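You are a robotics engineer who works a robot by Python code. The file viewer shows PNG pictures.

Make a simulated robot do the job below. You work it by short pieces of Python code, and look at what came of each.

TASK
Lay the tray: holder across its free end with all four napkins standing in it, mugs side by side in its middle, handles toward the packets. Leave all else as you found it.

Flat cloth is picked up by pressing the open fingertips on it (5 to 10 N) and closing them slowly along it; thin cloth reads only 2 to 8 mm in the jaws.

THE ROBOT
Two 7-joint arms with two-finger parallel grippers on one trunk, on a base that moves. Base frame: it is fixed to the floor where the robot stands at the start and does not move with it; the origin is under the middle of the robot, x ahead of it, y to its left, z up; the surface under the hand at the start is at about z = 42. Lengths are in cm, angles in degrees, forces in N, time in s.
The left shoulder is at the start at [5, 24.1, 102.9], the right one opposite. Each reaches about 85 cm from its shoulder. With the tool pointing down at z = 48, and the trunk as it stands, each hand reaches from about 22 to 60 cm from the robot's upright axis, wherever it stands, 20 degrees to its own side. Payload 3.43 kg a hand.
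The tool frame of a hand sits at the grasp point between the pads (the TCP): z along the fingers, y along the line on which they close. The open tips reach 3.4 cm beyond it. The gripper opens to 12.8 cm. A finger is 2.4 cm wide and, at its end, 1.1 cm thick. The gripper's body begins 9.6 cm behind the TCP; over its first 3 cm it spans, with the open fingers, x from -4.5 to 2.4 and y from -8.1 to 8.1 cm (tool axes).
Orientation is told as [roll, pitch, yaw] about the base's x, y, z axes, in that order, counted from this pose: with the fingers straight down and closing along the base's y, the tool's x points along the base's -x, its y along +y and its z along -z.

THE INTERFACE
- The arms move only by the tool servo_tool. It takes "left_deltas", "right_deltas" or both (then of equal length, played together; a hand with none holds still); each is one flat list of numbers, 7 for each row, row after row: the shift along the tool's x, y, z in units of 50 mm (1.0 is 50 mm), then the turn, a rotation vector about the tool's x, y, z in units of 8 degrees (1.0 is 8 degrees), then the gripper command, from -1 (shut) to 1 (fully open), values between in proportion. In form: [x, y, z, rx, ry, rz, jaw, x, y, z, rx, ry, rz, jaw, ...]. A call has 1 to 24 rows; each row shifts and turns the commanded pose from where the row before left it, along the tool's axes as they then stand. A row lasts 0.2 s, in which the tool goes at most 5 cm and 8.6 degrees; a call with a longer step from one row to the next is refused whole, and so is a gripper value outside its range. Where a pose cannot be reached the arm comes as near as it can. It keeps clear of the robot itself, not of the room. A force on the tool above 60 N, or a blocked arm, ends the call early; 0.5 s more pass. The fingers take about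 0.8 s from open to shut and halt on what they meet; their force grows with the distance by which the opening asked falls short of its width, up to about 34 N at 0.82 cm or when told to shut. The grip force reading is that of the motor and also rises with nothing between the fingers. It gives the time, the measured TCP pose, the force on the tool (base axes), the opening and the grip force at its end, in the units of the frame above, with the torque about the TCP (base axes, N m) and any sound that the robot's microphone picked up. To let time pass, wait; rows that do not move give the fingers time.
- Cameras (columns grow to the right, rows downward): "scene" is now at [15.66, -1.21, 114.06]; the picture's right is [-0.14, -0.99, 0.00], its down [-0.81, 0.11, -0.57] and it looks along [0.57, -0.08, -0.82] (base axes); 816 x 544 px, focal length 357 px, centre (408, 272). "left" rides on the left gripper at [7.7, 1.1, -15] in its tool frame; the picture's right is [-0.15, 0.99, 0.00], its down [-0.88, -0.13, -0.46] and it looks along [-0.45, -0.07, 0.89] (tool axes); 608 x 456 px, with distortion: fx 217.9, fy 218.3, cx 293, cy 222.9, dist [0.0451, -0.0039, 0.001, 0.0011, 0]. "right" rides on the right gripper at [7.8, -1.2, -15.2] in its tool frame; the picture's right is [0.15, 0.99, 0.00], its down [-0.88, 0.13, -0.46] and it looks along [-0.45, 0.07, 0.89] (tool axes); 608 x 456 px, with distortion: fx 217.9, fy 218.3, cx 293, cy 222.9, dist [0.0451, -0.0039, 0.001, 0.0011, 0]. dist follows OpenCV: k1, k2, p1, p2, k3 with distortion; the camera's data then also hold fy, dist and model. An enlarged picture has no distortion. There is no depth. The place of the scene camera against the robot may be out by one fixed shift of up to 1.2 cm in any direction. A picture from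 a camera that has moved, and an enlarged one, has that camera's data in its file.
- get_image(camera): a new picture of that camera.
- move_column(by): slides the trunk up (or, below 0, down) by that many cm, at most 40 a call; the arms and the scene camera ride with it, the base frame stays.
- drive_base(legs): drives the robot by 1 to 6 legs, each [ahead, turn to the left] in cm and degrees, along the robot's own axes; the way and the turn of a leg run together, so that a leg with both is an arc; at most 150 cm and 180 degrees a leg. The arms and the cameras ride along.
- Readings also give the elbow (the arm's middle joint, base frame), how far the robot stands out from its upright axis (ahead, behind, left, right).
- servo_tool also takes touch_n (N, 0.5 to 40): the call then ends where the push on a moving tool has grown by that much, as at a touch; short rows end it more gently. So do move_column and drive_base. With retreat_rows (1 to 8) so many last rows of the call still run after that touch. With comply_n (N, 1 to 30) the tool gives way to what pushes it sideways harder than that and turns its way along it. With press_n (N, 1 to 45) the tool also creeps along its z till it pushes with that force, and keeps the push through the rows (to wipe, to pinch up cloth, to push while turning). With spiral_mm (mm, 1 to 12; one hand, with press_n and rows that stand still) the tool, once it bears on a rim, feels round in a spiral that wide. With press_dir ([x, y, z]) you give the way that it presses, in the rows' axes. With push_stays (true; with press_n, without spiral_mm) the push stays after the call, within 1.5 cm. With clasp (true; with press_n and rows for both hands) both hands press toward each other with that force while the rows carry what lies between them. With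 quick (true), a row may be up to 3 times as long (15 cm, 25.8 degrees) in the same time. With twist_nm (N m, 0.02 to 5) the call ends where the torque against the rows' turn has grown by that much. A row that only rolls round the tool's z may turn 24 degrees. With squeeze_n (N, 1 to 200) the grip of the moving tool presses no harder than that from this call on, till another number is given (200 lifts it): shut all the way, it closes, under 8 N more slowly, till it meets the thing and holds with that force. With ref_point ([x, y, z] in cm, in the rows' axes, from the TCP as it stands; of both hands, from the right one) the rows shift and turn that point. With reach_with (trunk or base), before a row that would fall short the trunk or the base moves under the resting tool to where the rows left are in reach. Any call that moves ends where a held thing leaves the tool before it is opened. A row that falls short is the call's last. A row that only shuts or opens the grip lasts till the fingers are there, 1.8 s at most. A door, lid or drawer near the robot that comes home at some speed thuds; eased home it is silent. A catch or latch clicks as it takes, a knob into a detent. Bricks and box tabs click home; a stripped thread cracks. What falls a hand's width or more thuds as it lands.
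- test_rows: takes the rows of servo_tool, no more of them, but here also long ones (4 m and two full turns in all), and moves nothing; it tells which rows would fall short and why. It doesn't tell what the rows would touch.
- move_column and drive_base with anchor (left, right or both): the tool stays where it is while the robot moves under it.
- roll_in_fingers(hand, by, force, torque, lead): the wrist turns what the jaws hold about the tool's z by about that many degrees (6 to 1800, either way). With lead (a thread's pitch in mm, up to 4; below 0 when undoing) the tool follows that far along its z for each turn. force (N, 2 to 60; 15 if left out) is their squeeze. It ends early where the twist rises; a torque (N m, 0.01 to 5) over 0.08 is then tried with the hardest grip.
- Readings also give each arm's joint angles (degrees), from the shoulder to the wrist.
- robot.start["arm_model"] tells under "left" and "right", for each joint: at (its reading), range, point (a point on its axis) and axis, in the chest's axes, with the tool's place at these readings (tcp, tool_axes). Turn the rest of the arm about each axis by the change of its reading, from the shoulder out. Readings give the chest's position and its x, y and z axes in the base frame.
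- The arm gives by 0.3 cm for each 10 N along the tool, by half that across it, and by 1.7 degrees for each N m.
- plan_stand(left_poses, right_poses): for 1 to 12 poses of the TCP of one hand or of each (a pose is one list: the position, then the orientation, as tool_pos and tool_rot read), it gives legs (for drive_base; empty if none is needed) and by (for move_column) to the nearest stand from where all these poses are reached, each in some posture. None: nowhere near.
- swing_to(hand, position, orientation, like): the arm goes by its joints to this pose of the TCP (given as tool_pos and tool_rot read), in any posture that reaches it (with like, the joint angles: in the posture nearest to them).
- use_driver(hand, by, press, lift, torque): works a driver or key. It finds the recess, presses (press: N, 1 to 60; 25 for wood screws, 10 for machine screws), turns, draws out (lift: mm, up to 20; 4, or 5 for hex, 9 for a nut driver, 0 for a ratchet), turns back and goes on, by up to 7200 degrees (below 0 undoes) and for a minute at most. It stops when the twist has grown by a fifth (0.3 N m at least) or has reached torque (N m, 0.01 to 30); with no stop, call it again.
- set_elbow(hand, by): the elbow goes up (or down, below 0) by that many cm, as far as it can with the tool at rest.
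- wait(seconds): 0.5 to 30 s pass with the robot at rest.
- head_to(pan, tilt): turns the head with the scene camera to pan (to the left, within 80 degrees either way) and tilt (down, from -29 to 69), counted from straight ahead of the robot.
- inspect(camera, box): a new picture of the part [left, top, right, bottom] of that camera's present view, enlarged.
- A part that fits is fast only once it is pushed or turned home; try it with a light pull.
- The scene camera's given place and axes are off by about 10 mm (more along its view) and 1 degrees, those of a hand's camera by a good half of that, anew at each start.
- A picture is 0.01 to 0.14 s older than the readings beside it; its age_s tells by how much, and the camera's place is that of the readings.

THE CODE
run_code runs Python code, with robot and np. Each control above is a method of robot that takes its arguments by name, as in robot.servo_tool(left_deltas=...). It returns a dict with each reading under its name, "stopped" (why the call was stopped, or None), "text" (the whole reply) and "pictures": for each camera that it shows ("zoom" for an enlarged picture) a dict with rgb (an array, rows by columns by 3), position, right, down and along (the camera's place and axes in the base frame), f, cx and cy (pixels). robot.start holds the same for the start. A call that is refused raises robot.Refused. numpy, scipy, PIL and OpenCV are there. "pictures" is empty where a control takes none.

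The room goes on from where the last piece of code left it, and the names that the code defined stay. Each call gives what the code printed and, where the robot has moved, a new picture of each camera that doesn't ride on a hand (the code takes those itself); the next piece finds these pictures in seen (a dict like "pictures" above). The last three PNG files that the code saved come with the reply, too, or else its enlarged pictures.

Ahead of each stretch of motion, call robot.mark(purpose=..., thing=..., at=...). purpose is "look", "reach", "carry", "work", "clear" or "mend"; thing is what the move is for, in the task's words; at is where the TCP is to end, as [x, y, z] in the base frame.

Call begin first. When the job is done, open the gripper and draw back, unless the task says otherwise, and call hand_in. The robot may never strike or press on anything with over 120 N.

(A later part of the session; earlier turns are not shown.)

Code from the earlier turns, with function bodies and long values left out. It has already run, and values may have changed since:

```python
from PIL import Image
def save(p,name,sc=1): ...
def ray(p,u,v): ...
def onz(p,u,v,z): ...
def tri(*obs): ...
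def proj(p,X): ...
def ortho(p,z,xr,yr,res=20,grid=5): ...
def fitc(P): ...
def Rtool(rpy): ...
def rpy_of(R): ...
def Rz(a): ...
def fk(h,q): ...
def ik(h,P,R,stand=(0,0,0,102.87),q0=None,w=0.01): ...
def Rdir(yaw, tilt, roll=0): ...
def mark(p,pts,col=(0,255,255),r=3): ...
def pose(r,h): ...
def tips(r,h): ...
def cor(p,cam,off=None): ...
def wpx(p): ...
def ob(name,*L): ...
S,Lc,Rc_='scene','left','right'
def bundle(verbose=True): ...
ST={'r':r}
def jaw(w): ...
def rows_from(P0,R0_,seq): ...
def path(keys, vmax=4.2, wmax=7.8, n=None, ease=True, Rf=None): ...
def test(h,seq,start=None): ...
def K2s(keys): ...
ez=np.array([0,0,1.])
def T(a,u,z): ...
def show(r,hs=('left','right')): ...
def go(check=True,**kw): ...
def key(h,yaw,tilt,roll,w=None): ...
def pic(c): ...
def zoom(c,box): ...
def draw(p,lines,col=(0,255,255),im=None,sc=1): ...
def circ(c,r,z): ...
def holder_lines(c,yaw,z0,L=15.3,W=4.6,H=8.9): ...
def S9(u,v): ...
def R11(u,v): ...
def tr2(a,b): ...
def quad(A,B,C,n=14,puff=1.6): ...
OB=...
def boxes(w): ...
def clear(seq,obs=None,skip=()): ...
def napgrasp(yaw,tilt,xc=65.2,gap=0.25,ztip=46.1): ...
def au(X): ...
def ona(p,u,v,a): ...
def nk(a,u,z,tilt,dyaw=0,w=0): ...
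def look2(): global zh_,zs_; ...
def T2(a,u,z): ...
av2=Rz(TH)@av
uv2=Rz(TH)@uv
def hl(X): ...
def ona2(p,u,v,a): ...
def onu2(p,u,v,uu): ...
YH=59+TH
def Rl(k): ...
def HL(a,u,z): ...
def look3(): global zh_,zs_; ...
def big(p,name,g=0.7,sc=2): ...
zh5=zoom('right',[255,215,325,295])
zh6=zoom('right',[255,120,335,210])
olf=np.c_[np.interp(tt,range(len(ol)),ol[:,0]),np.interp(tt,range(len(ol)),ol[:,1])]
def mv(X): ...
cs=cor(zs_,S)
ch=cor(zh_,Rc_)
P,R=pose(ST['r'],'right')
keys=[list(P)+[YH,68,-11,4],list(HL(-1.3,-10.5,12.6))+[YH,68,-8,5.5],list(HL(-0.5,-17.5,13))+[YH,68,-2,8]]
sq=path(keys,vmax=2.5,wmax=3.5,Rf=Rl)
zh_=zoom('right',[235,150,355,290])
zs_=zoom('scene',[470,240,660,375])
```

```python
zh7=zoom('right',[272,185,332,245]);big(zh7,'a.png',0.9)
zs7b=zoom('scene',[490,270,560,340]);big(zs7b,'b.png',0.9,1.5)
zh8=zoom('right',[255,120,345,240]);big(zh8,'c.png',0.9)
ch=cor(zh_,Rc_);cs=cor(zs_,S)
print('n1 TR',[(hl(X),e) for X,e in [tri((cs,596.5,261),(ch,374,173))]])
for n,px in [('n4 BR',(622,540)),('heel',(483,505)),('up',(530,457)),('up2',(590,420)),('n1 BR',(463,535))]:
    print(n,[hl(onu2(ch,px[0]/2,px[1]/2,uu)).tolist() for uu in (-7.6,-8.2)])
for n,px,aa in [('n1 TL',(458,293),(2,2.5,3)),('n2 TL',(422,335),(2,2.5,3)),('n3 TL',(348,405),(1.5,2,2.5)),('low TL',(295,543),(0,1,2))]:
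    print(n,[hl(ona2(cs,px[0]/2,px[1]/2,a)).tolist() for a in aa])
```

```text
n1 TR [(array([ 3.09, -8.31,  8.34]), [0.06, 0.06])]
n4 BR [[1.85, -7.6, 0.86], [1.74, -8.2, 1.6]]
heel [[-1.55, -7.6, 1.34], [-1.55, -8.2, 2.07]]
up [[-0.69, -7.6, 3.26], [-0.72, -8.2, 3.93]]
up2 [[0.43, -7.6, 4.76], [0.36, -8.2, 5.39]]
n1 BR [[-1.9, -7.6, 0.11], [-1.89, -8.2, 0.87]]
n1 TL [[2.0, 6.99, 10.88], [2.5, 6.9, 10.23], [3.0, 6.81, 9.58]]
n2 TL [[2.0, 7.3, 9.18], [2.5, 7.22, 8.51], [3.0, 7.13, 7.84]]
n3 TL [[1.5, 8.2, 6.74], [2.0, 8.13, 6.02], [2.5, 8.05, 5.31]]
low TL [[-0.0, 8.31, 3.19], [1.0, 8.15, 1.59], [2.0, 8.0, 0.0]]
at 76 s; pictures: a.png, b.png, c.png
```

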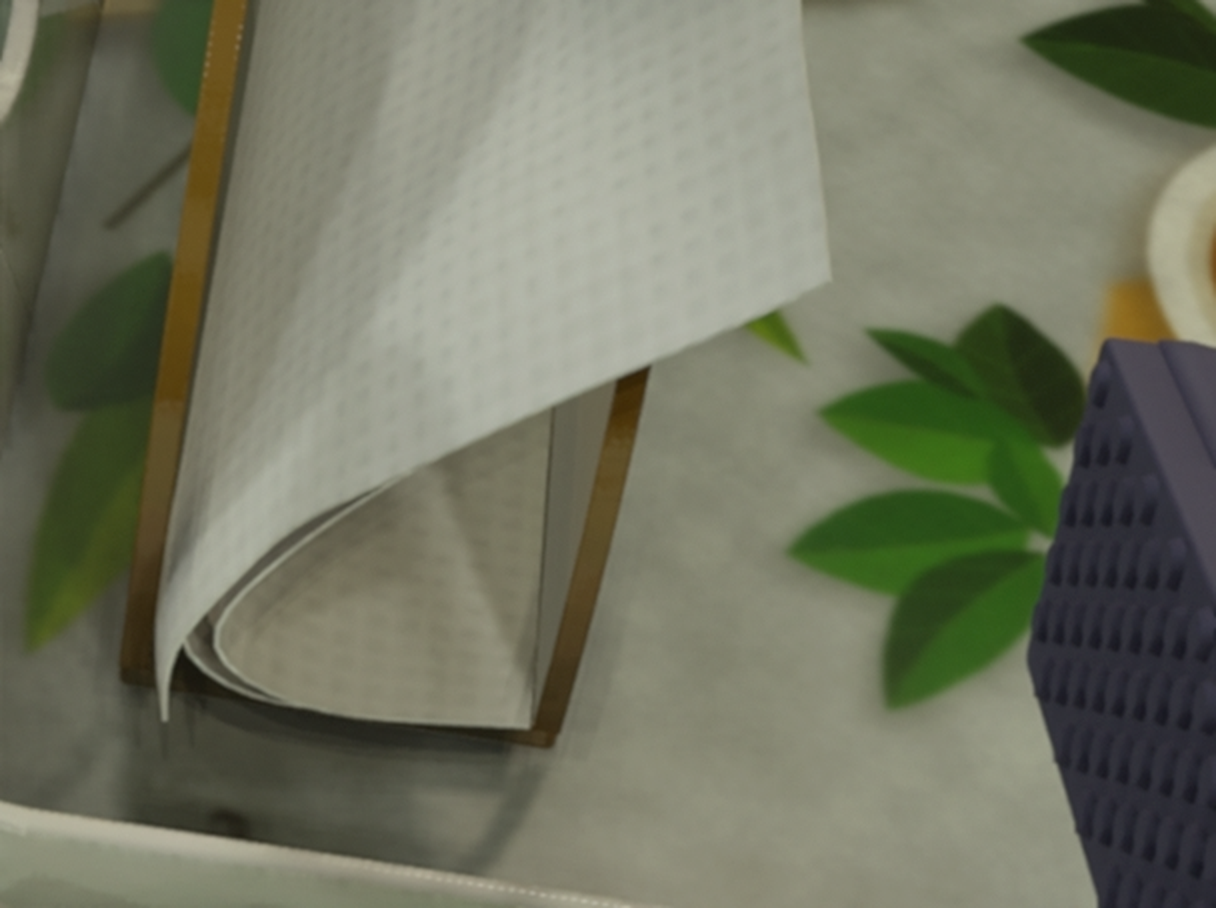

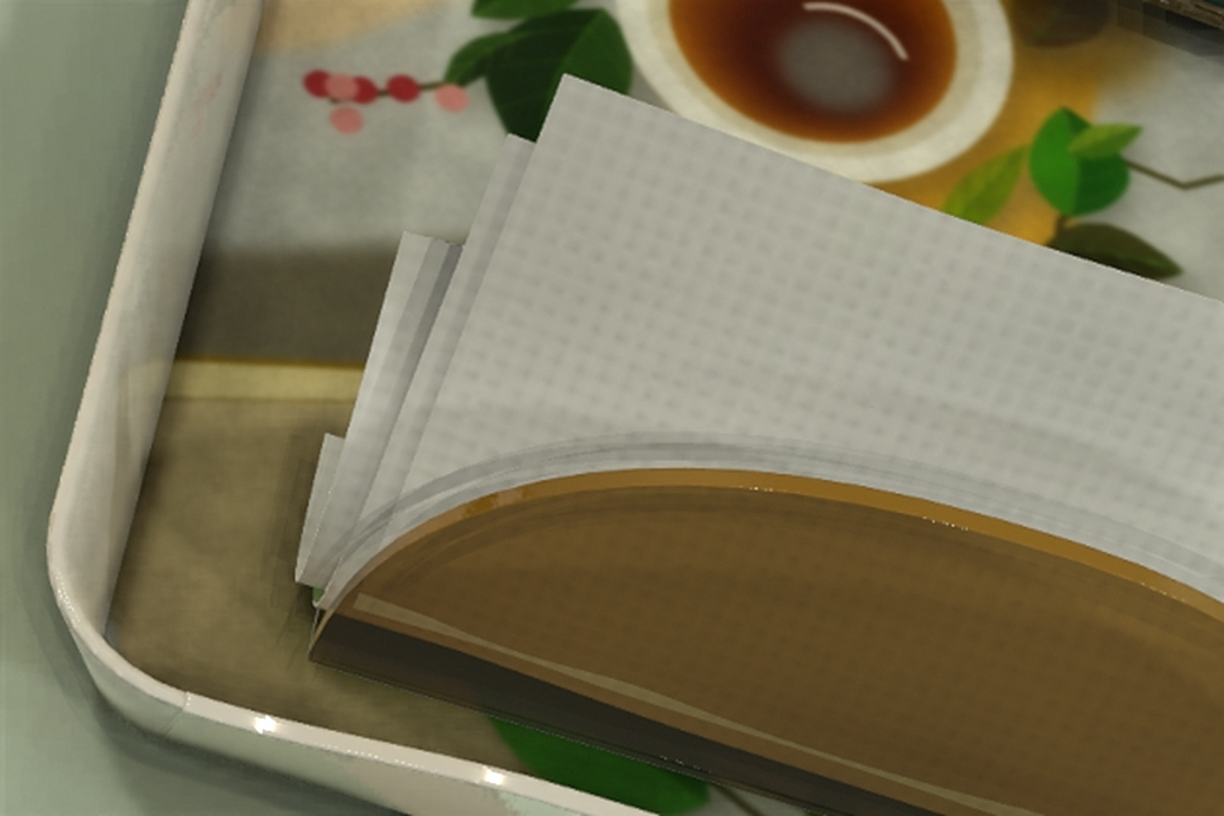

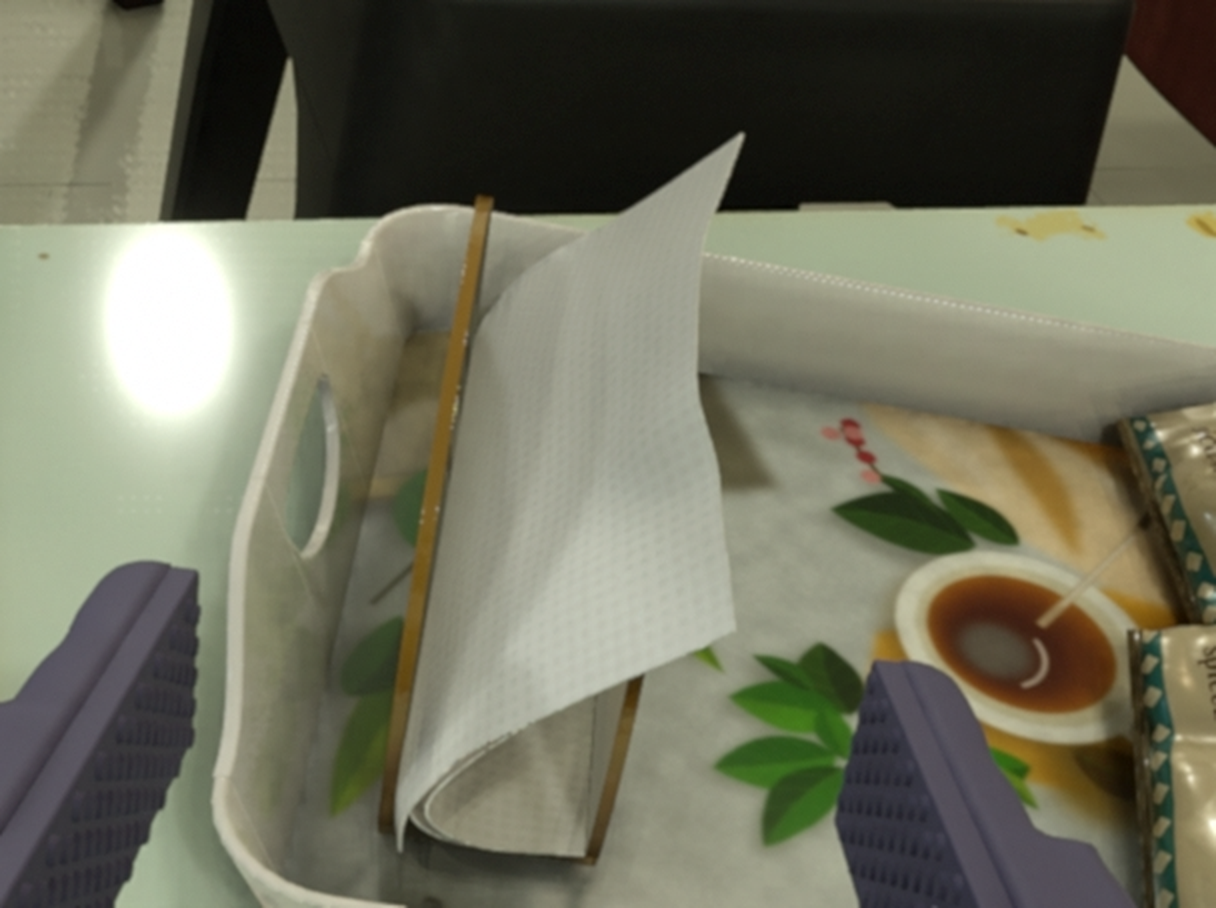

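```python
c6=cor(zh6,Rc_)
L=[]
for a in (0,1,2):
    L.append([HL(a,3.8,4.7),HL(a,-10,10.6)])
im=draw(c6,L[:1],col=(0,255,255),sc=2);im=draw(c6,L[1:2],col=(255,255,0),im=im,sc=2);im=draw(c6,L[2:],col=(255,0,255),im=im,sc=2)
im=draw(c6,[[HL(a,2.6,1.6),HL(a,-11.2,7.5)] for a in (0,1,2)],col=(255,0,0),im=im,sc=2)
im=draw(c6,[[HL(a,7.65,0.35),HL(a,-7.65,0.35)] for a in (-2,2)],col=(0,255,0),im=im,sc=2)
Image.fromarray(im).save('a.png')
Image.fromarray((255*(zh5['rgb']/255)**0.45).astype(np.uint8)[180:456,200:400]).resize((800,1104),Image.LANCZOS).save('b.png')
```

```text
at 76 s; pictures: a.png, b.png
```

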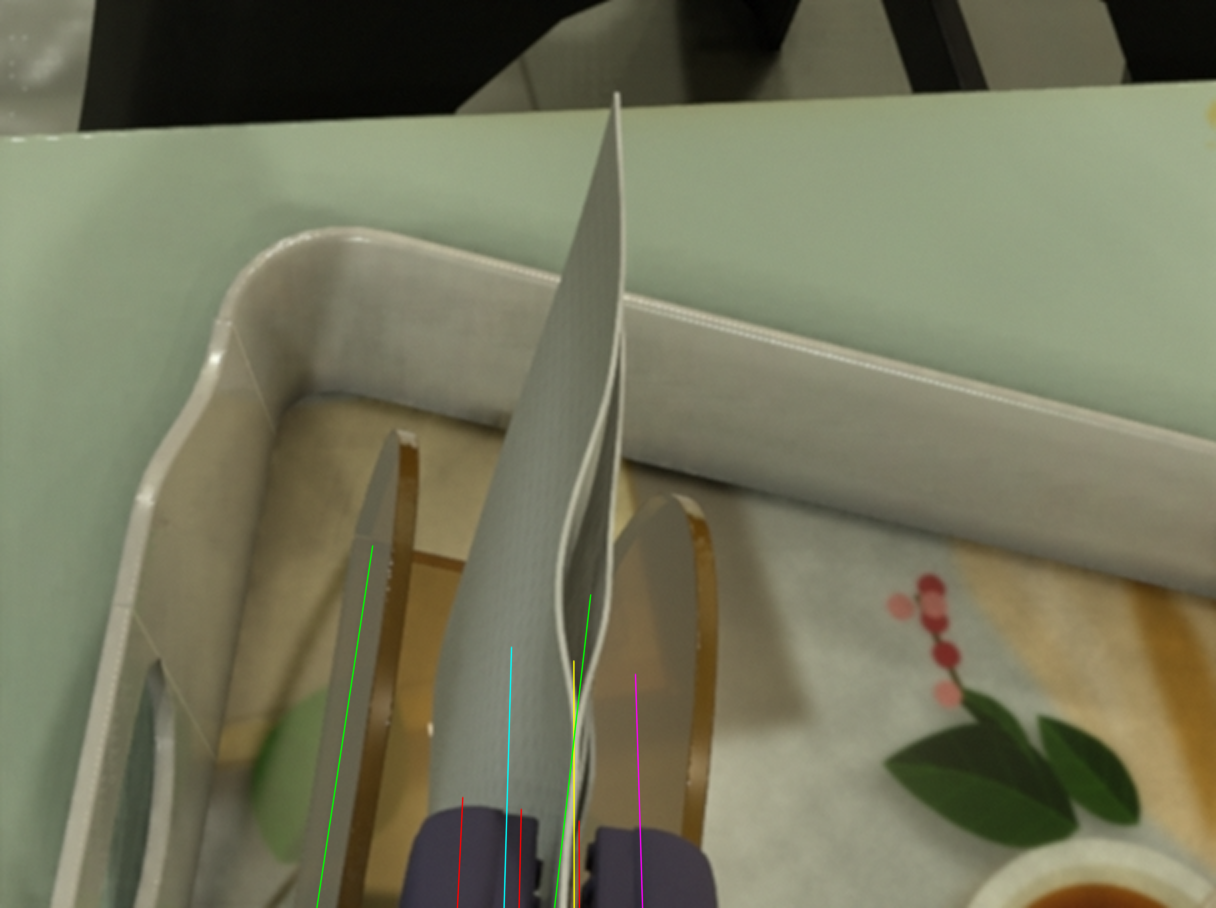

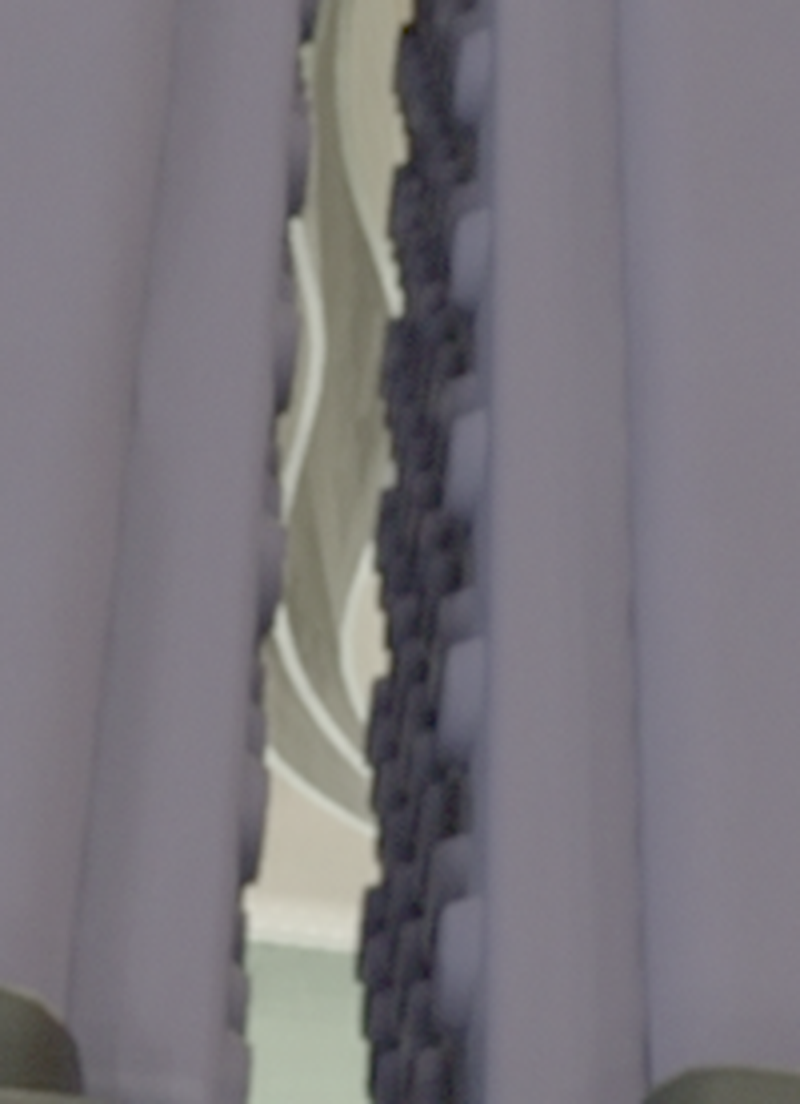

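```python
cs=cor(zs_,S)
for n,px,aa in [('n2 TR',(1158,568),(2,2.5,3,3.5)),('n3 TR',(1150,598),(2,2.5,3,3.5))]:
    print(n,[hl(ona2(cs,px[0]/2,px[1]/2,a)).tolist() for a in aa])
# check the wall outline in both cameras
far=[[HL(2.15,u,z) for u,z in olf]];near=[[HL(-2.15,u,z) for u,z in olf]]
Image.fromarray(draw(cor(zh7,Rc_),far+near,sc=2)).save('a.png')
Image.fromarray(draw(cs,far+near,sc=2)).save('b.png')
for tilt in (60,66,72):
  for h in (5.0,5.5):
    R=Rdir(YH,tilt,180)
    for ut in np.arange(-5.5,-9,-0.05):
        P=HL(0.5,ut,h)-3.4*R[:,2]
        if min(clear([(P,R,jaw(w))],{'h':OB['holder']})['h'][0] for w in np.arange(0.4,8,0.4))>0.25: break
    print(tilt,h,round(ut,2),hl(P),clear([(P,R,jaw(8))],skip=('stool','mugs')))
```

```text
n2 TR [[2.0, -7.75, 8.1], [2.5, -8.04, 7.41], [3.0, -8.33, 6.73], [3.5, -8.62, 6.04]]
n3 TR [[2.0, -8.07, 7.02], [2.5, -8.36, 6.32], [3.0, -8.65, 5.62], [3.5, -8.95, 4.92]]
60 5.0 -7.05 [ 0.5  -9.99  6.7 ] {'packets': (8.57, 'fing+1', 0), 'rim': (0.42, 'tip-1', 0), 'table': (4.06, 'tip+1', 0), 'holder': (1.23, 'tip-1', 0)}
60 5.5 -6.75 [ 0.5  -9.69  7.2 ] {'packets': (8.79, 'fing+1', 0), 'rim': (0.42, 'tip-1', 0), 'table': (4.56, 'tip-1', 0), 'holder': (1.23, 'tip-1', 0)}
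66 5.0 -7.05 [  0.5  -10.16   6.38] {'packets': (8.39, 'fing+1', 0), 'rim': (0.43, 'tip-1', 0), 'table': (4.0, 'tip-1', 0), 'holder': (1.23, 'tip-1', 0)}
66 5.5 -6.85 [ 0.5  -9.96  6.88] {'packets': (8.6, 'fing+1', 0), 'rim': (0.44, 'tip-1', 0), 'table': (4.5, 'tip-1', 0), 'holder': (1.24, 'tip-1', 0)}
72 5.0 -7.05 [  0.5  -10.28   6.05] {'packets': (8.22, 'fing+1', 0), 'rim': (0.44, 'tip-1', 0), 'table': (3.96, 'tip-1', 0), 'holder': (1.23, 'tip-1', 0)}
72 5.5 -6.9 [  0.5  -10.13   6.55] {'packets': (8.42, 'fing+1', 0), 'rim': (0.45, 'tip-1', 0), 'table': (4.46, 'tip-1', 0), 'holder': (1.23, 'tip-1', 0)}
at 76 s; pictures: a.png, b.png
```

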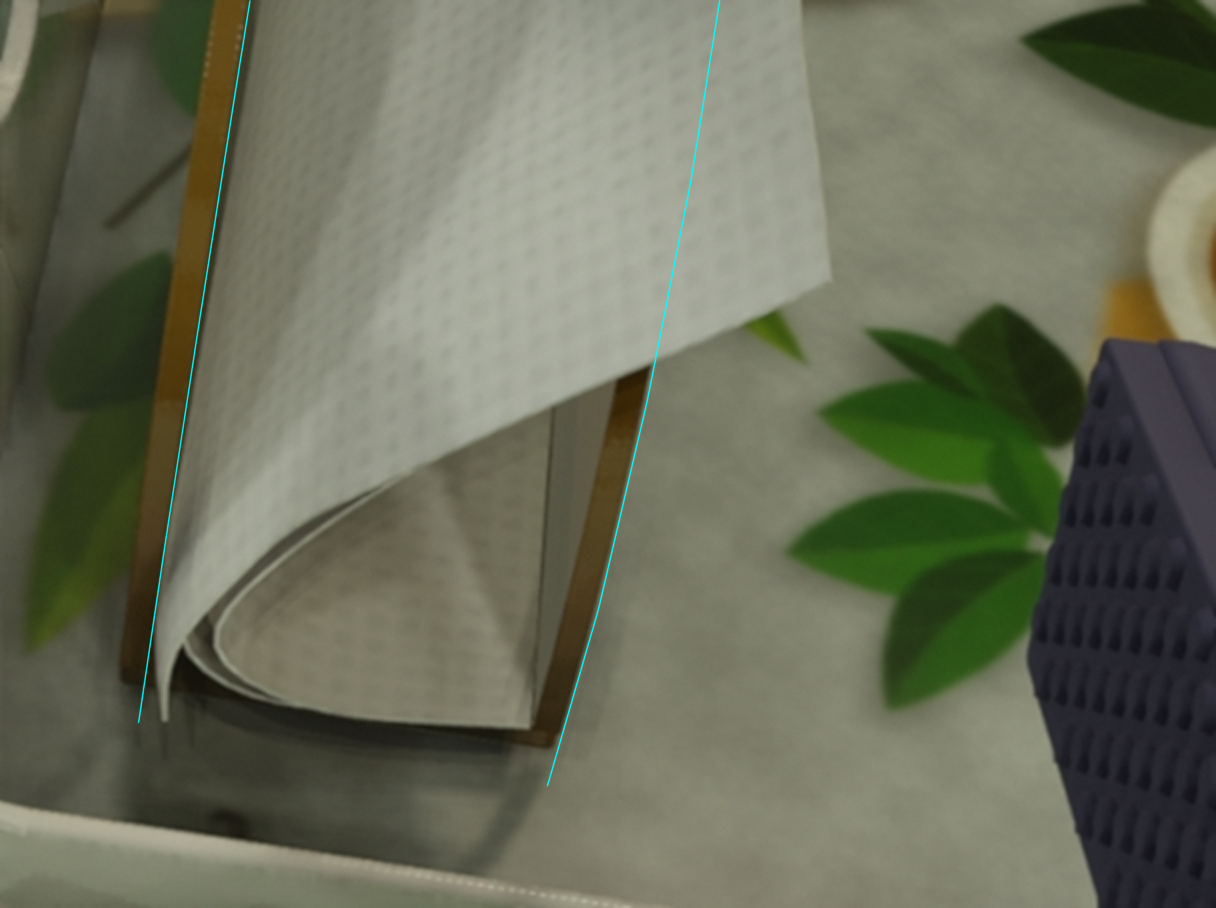

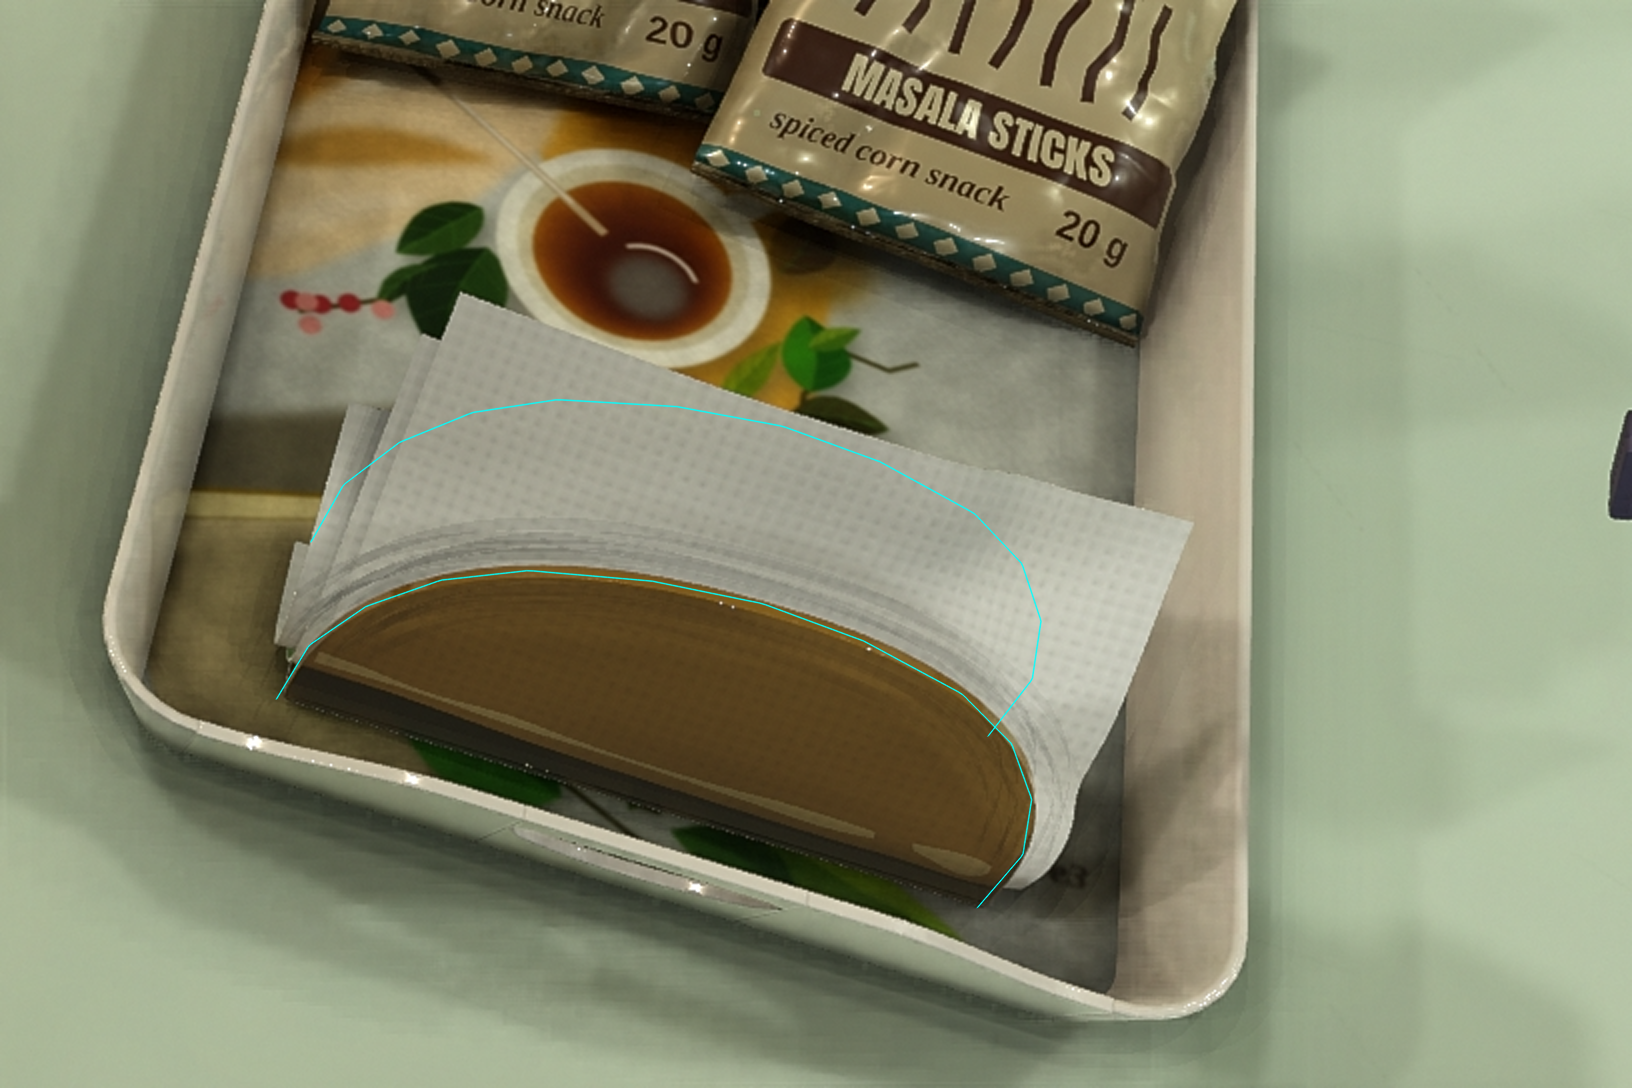

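```python
tilt=62;R=Rdir(YH,tilt,180)
for ut in np.arange(-5.5,-9,-0.05):
    P=HL(0.5,ut,5.8)-3.4*R[:,2]
    if min(clear([(P,R,jaw(w))],{'h':OB['holder']})['h'][0] for w in np.arange(0.4,6.5,0.4))>0.22: break
Pq=P;print(ut,hl(Pq))
robot.mark(purpose='mend',thing='napkins',at=[round(float(x),1) for x in Pq])
keys=[list(pose(ST['r'],'right')[0])+[YH,68,-2,8.2],list(Pq+0.9*av2-3.2*uv2+0.8*ez)+[YH,tilt+1,0,6.4],list(Pq+0.9*av2)+[YH,tilt,0,6.2]]
sq=path(keys,vmax=2,wmax=3,Rf=Rl);print(len(sq),clear(sq,skip=('stool','mugs')))
r=go(right=sq)
print(hl(pose(r,'right')[0]))
zh_=zoom('right',[225,170,355,290]);zs_=zoom('scene',[540,280,660,370]);big(zh_,'a.png');big(zs_,'b.png',sc=1.5)
```

```text
-6.599999999999996 [ 0.5 -9.6  7.4]
7 {'packets': (8.87, 'fing+1', 6), 'rim': (2.2, 'tip-1', 6), 'table': (4.84, 'tip+1', 6), 'holder': (0.25, 'tip-1', 6)}
t 78.3 stopped None chest [0.02, -0.02, 91.19] base [0.13, 0.39, 0.2]
right [37.89, -38.4, 49.44] [0.0, 61.5, -116.6] F [-0.5, -0.3, 0.4] T [0.0, 0.02, 0.02] open 6.19 grip 0.0 q [61.0, 75.8, -120.1, 75.2, 12.7, 54.7, -142.8]
["right joints allow a turn about the tool's z of: [320.0, -30.0]"]
[ 1.31 -9.57  7.34]
at 78 s; pictures: scene, a.png, b.png
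```

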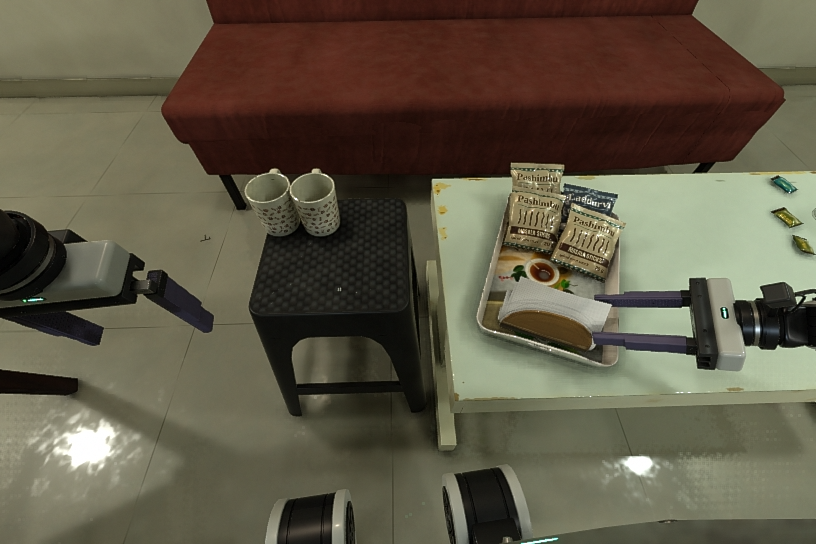

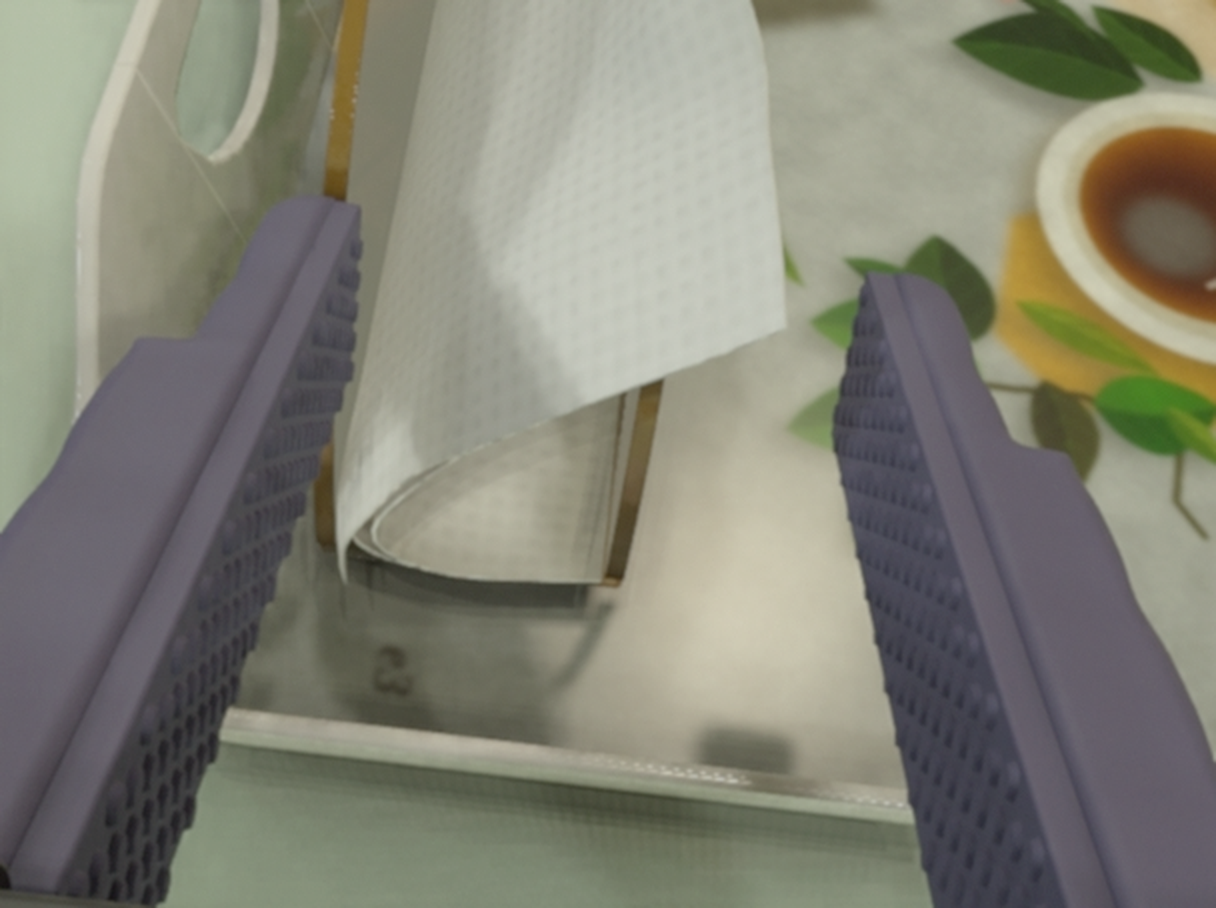

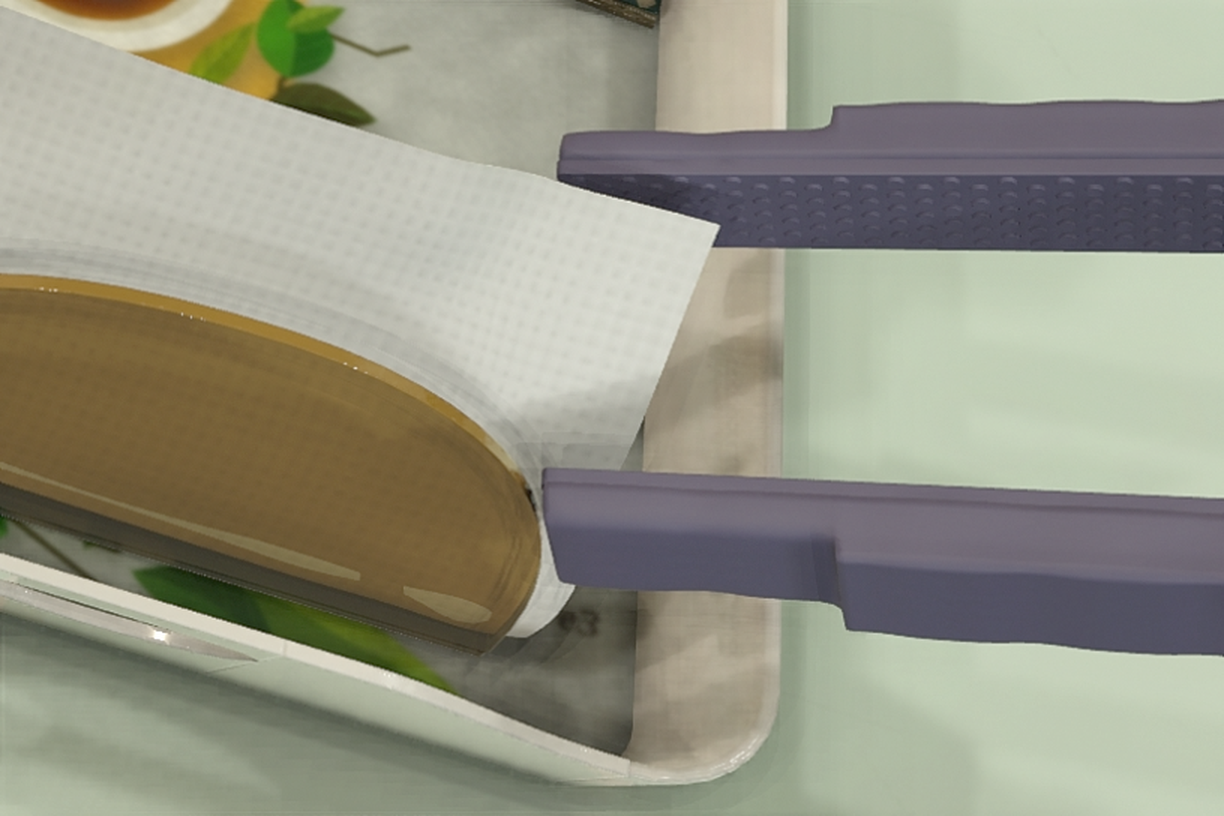

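```python
P,R=pose(ST['r'],'right')
Pc=P-1.3*av2
sq=[(P+(Pc-P)*f,R,jaw(w)) for f,w in [(0.15,5.2),(0.35,4.2),(0.55,3.2),(0.75,2.3),(0.92,1.5),(1,1.5)]]
r=go(right=sq,check=False)
print(hl(pose(r,'right')[0]))
zh_=zoom('right',[245,170,335,280]);zs_=zoom('scene',[480,255,650,370]);big(zh_,'a.png',0.6);big(zs_,'b.png',sc=2)
```

```text
t 79.9 stopped None chest [0.02, -0.02, 91.19] base [0.13, 0.39, 0.2]
right [36.71, -38.07, 49.29] [0.0, 61.4, -116.7] F [0.2, 0.7, -0.3] T [0.03, 0.0, -0.02] open 3.16 grip 0.2 q [60.2, 77.5, -119.9, 78.1, 12.8, 53.2, -144.2]
["right joints allow a turn about the tool's z of: [320.0, -30.0]"]
[ 0.11 -9.8   7.19]
at 80 s; pictures: scene, a.png, b.png
```

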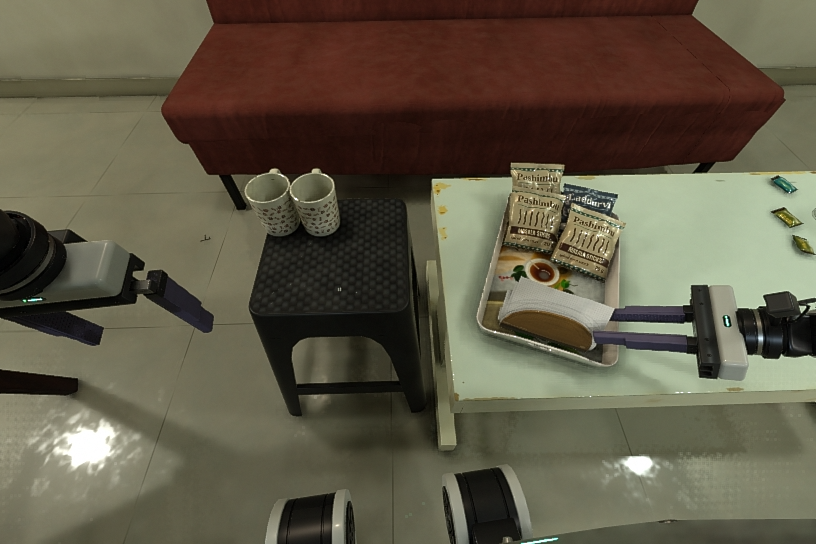

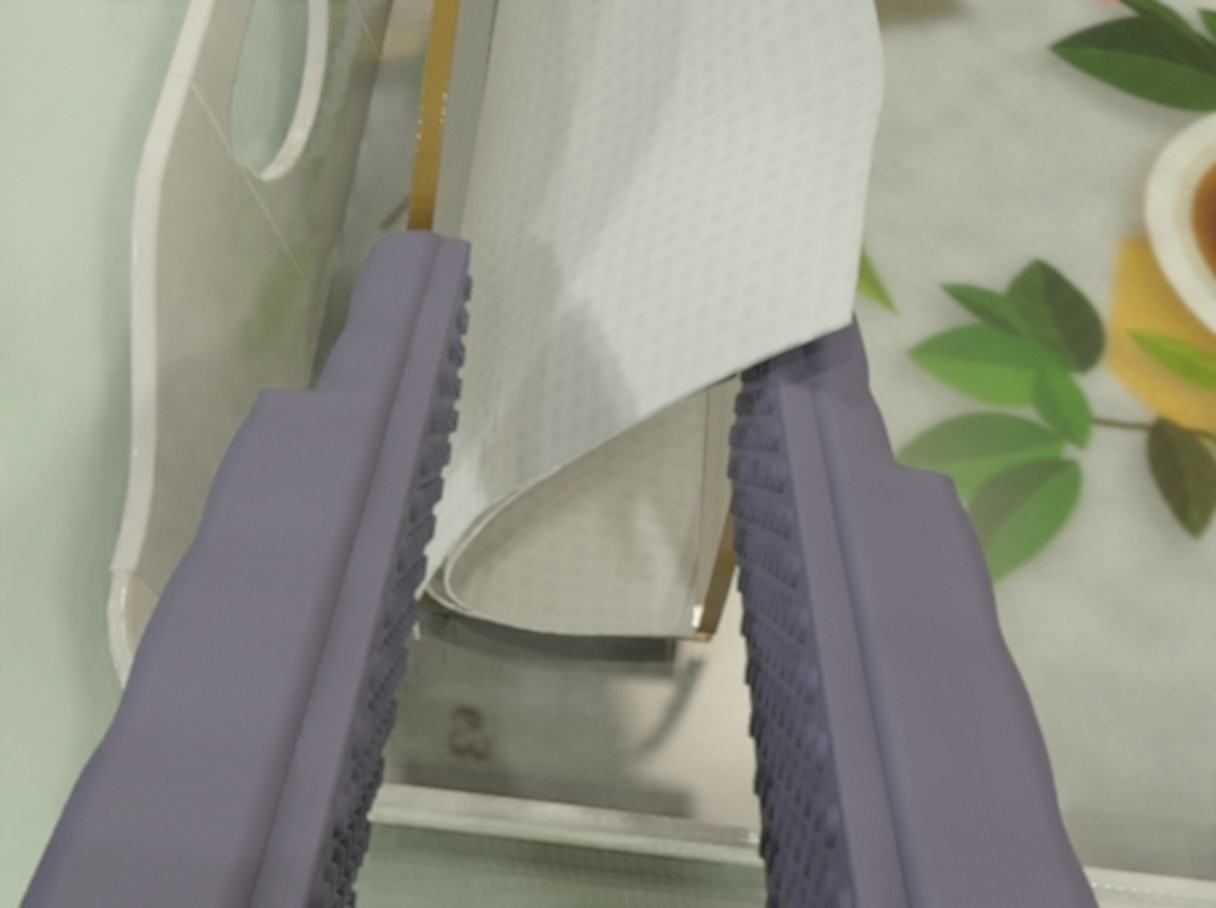

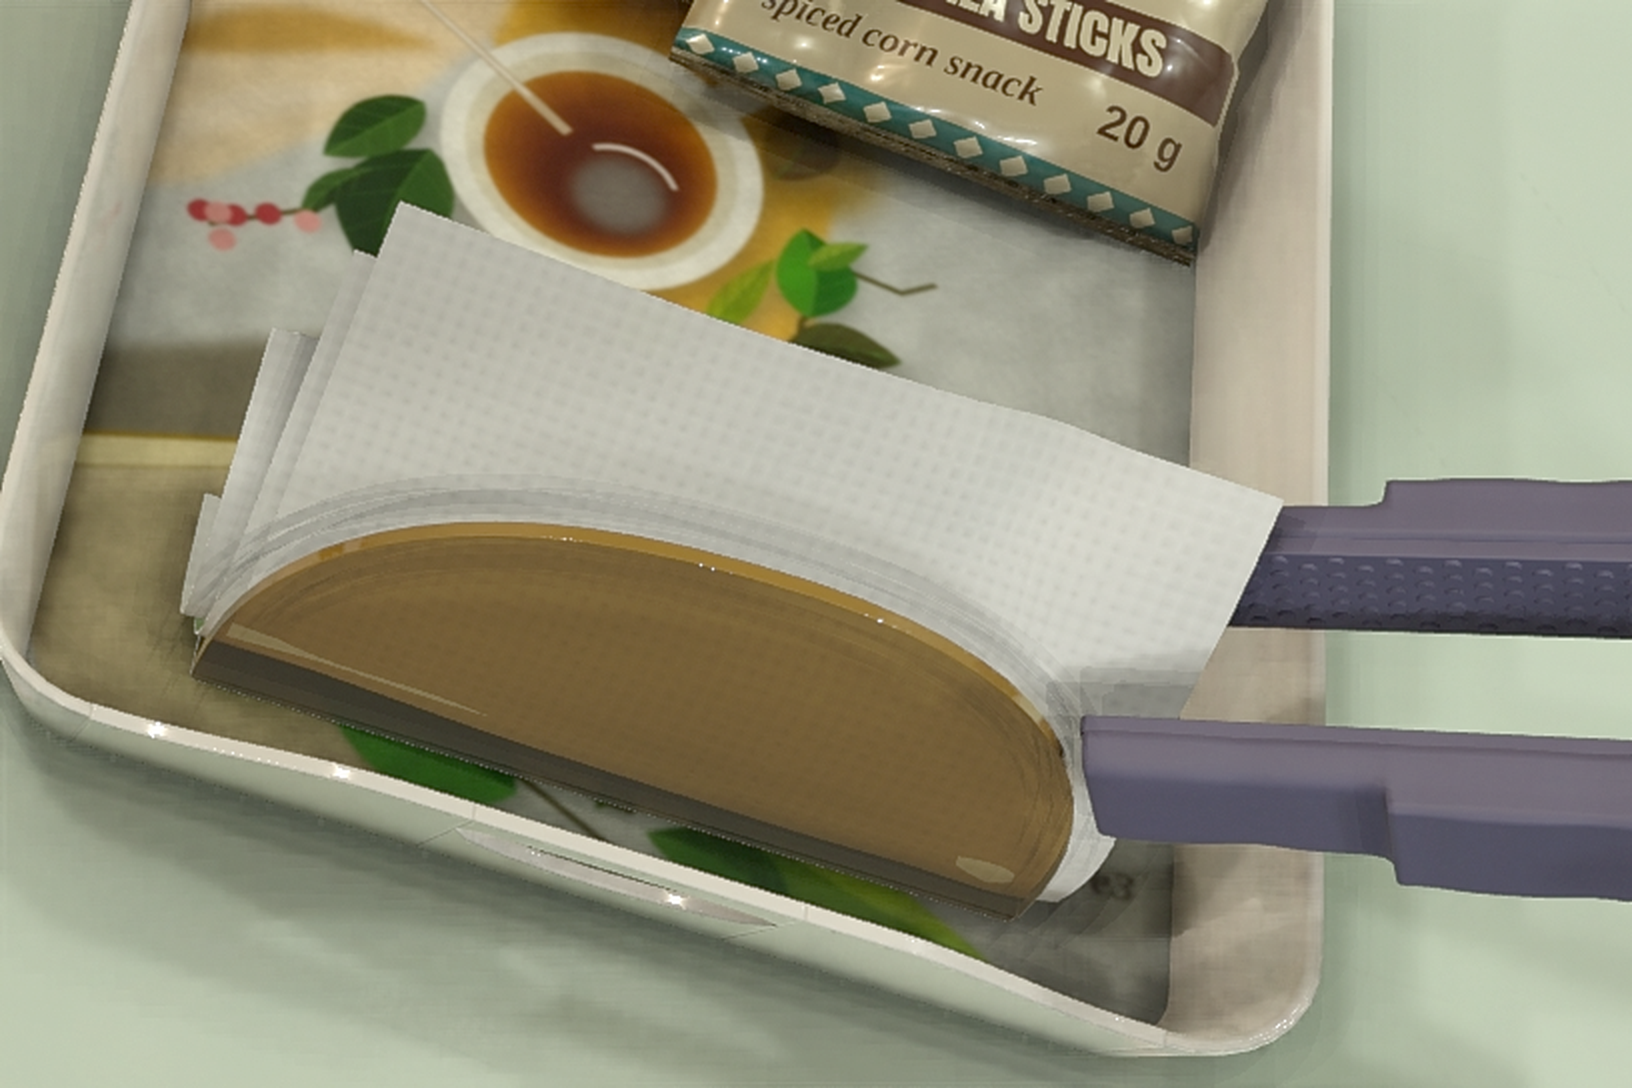

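```python
r=robot.wait(seconds=0.5);ST['r']=r;show(r,('right',))
zh_=zoom('right',[245,170,335,280]);zs_=zoom('scene',[480,255,650,370]);big(zh_,'a.png',0.6);big(zs_,'b.png',sc=2)
```

```text
t 81.1 stopped None chest [0.02, -0.02, 91.19] base [0.13, 0.39, 0.2]
right [36.68, -37.93, 49.39] [0.0, 61.4, -116.7] F [-0.2, -0.8, 0.3] T [0.01, -0.01, 0.02] open 1.97 grip 2.1 q [60.2, 77.5, -119.9, 78.3, 12.7, 53.1, -144.2]
at 81 s; pictures: scene, a.png, b.png
```

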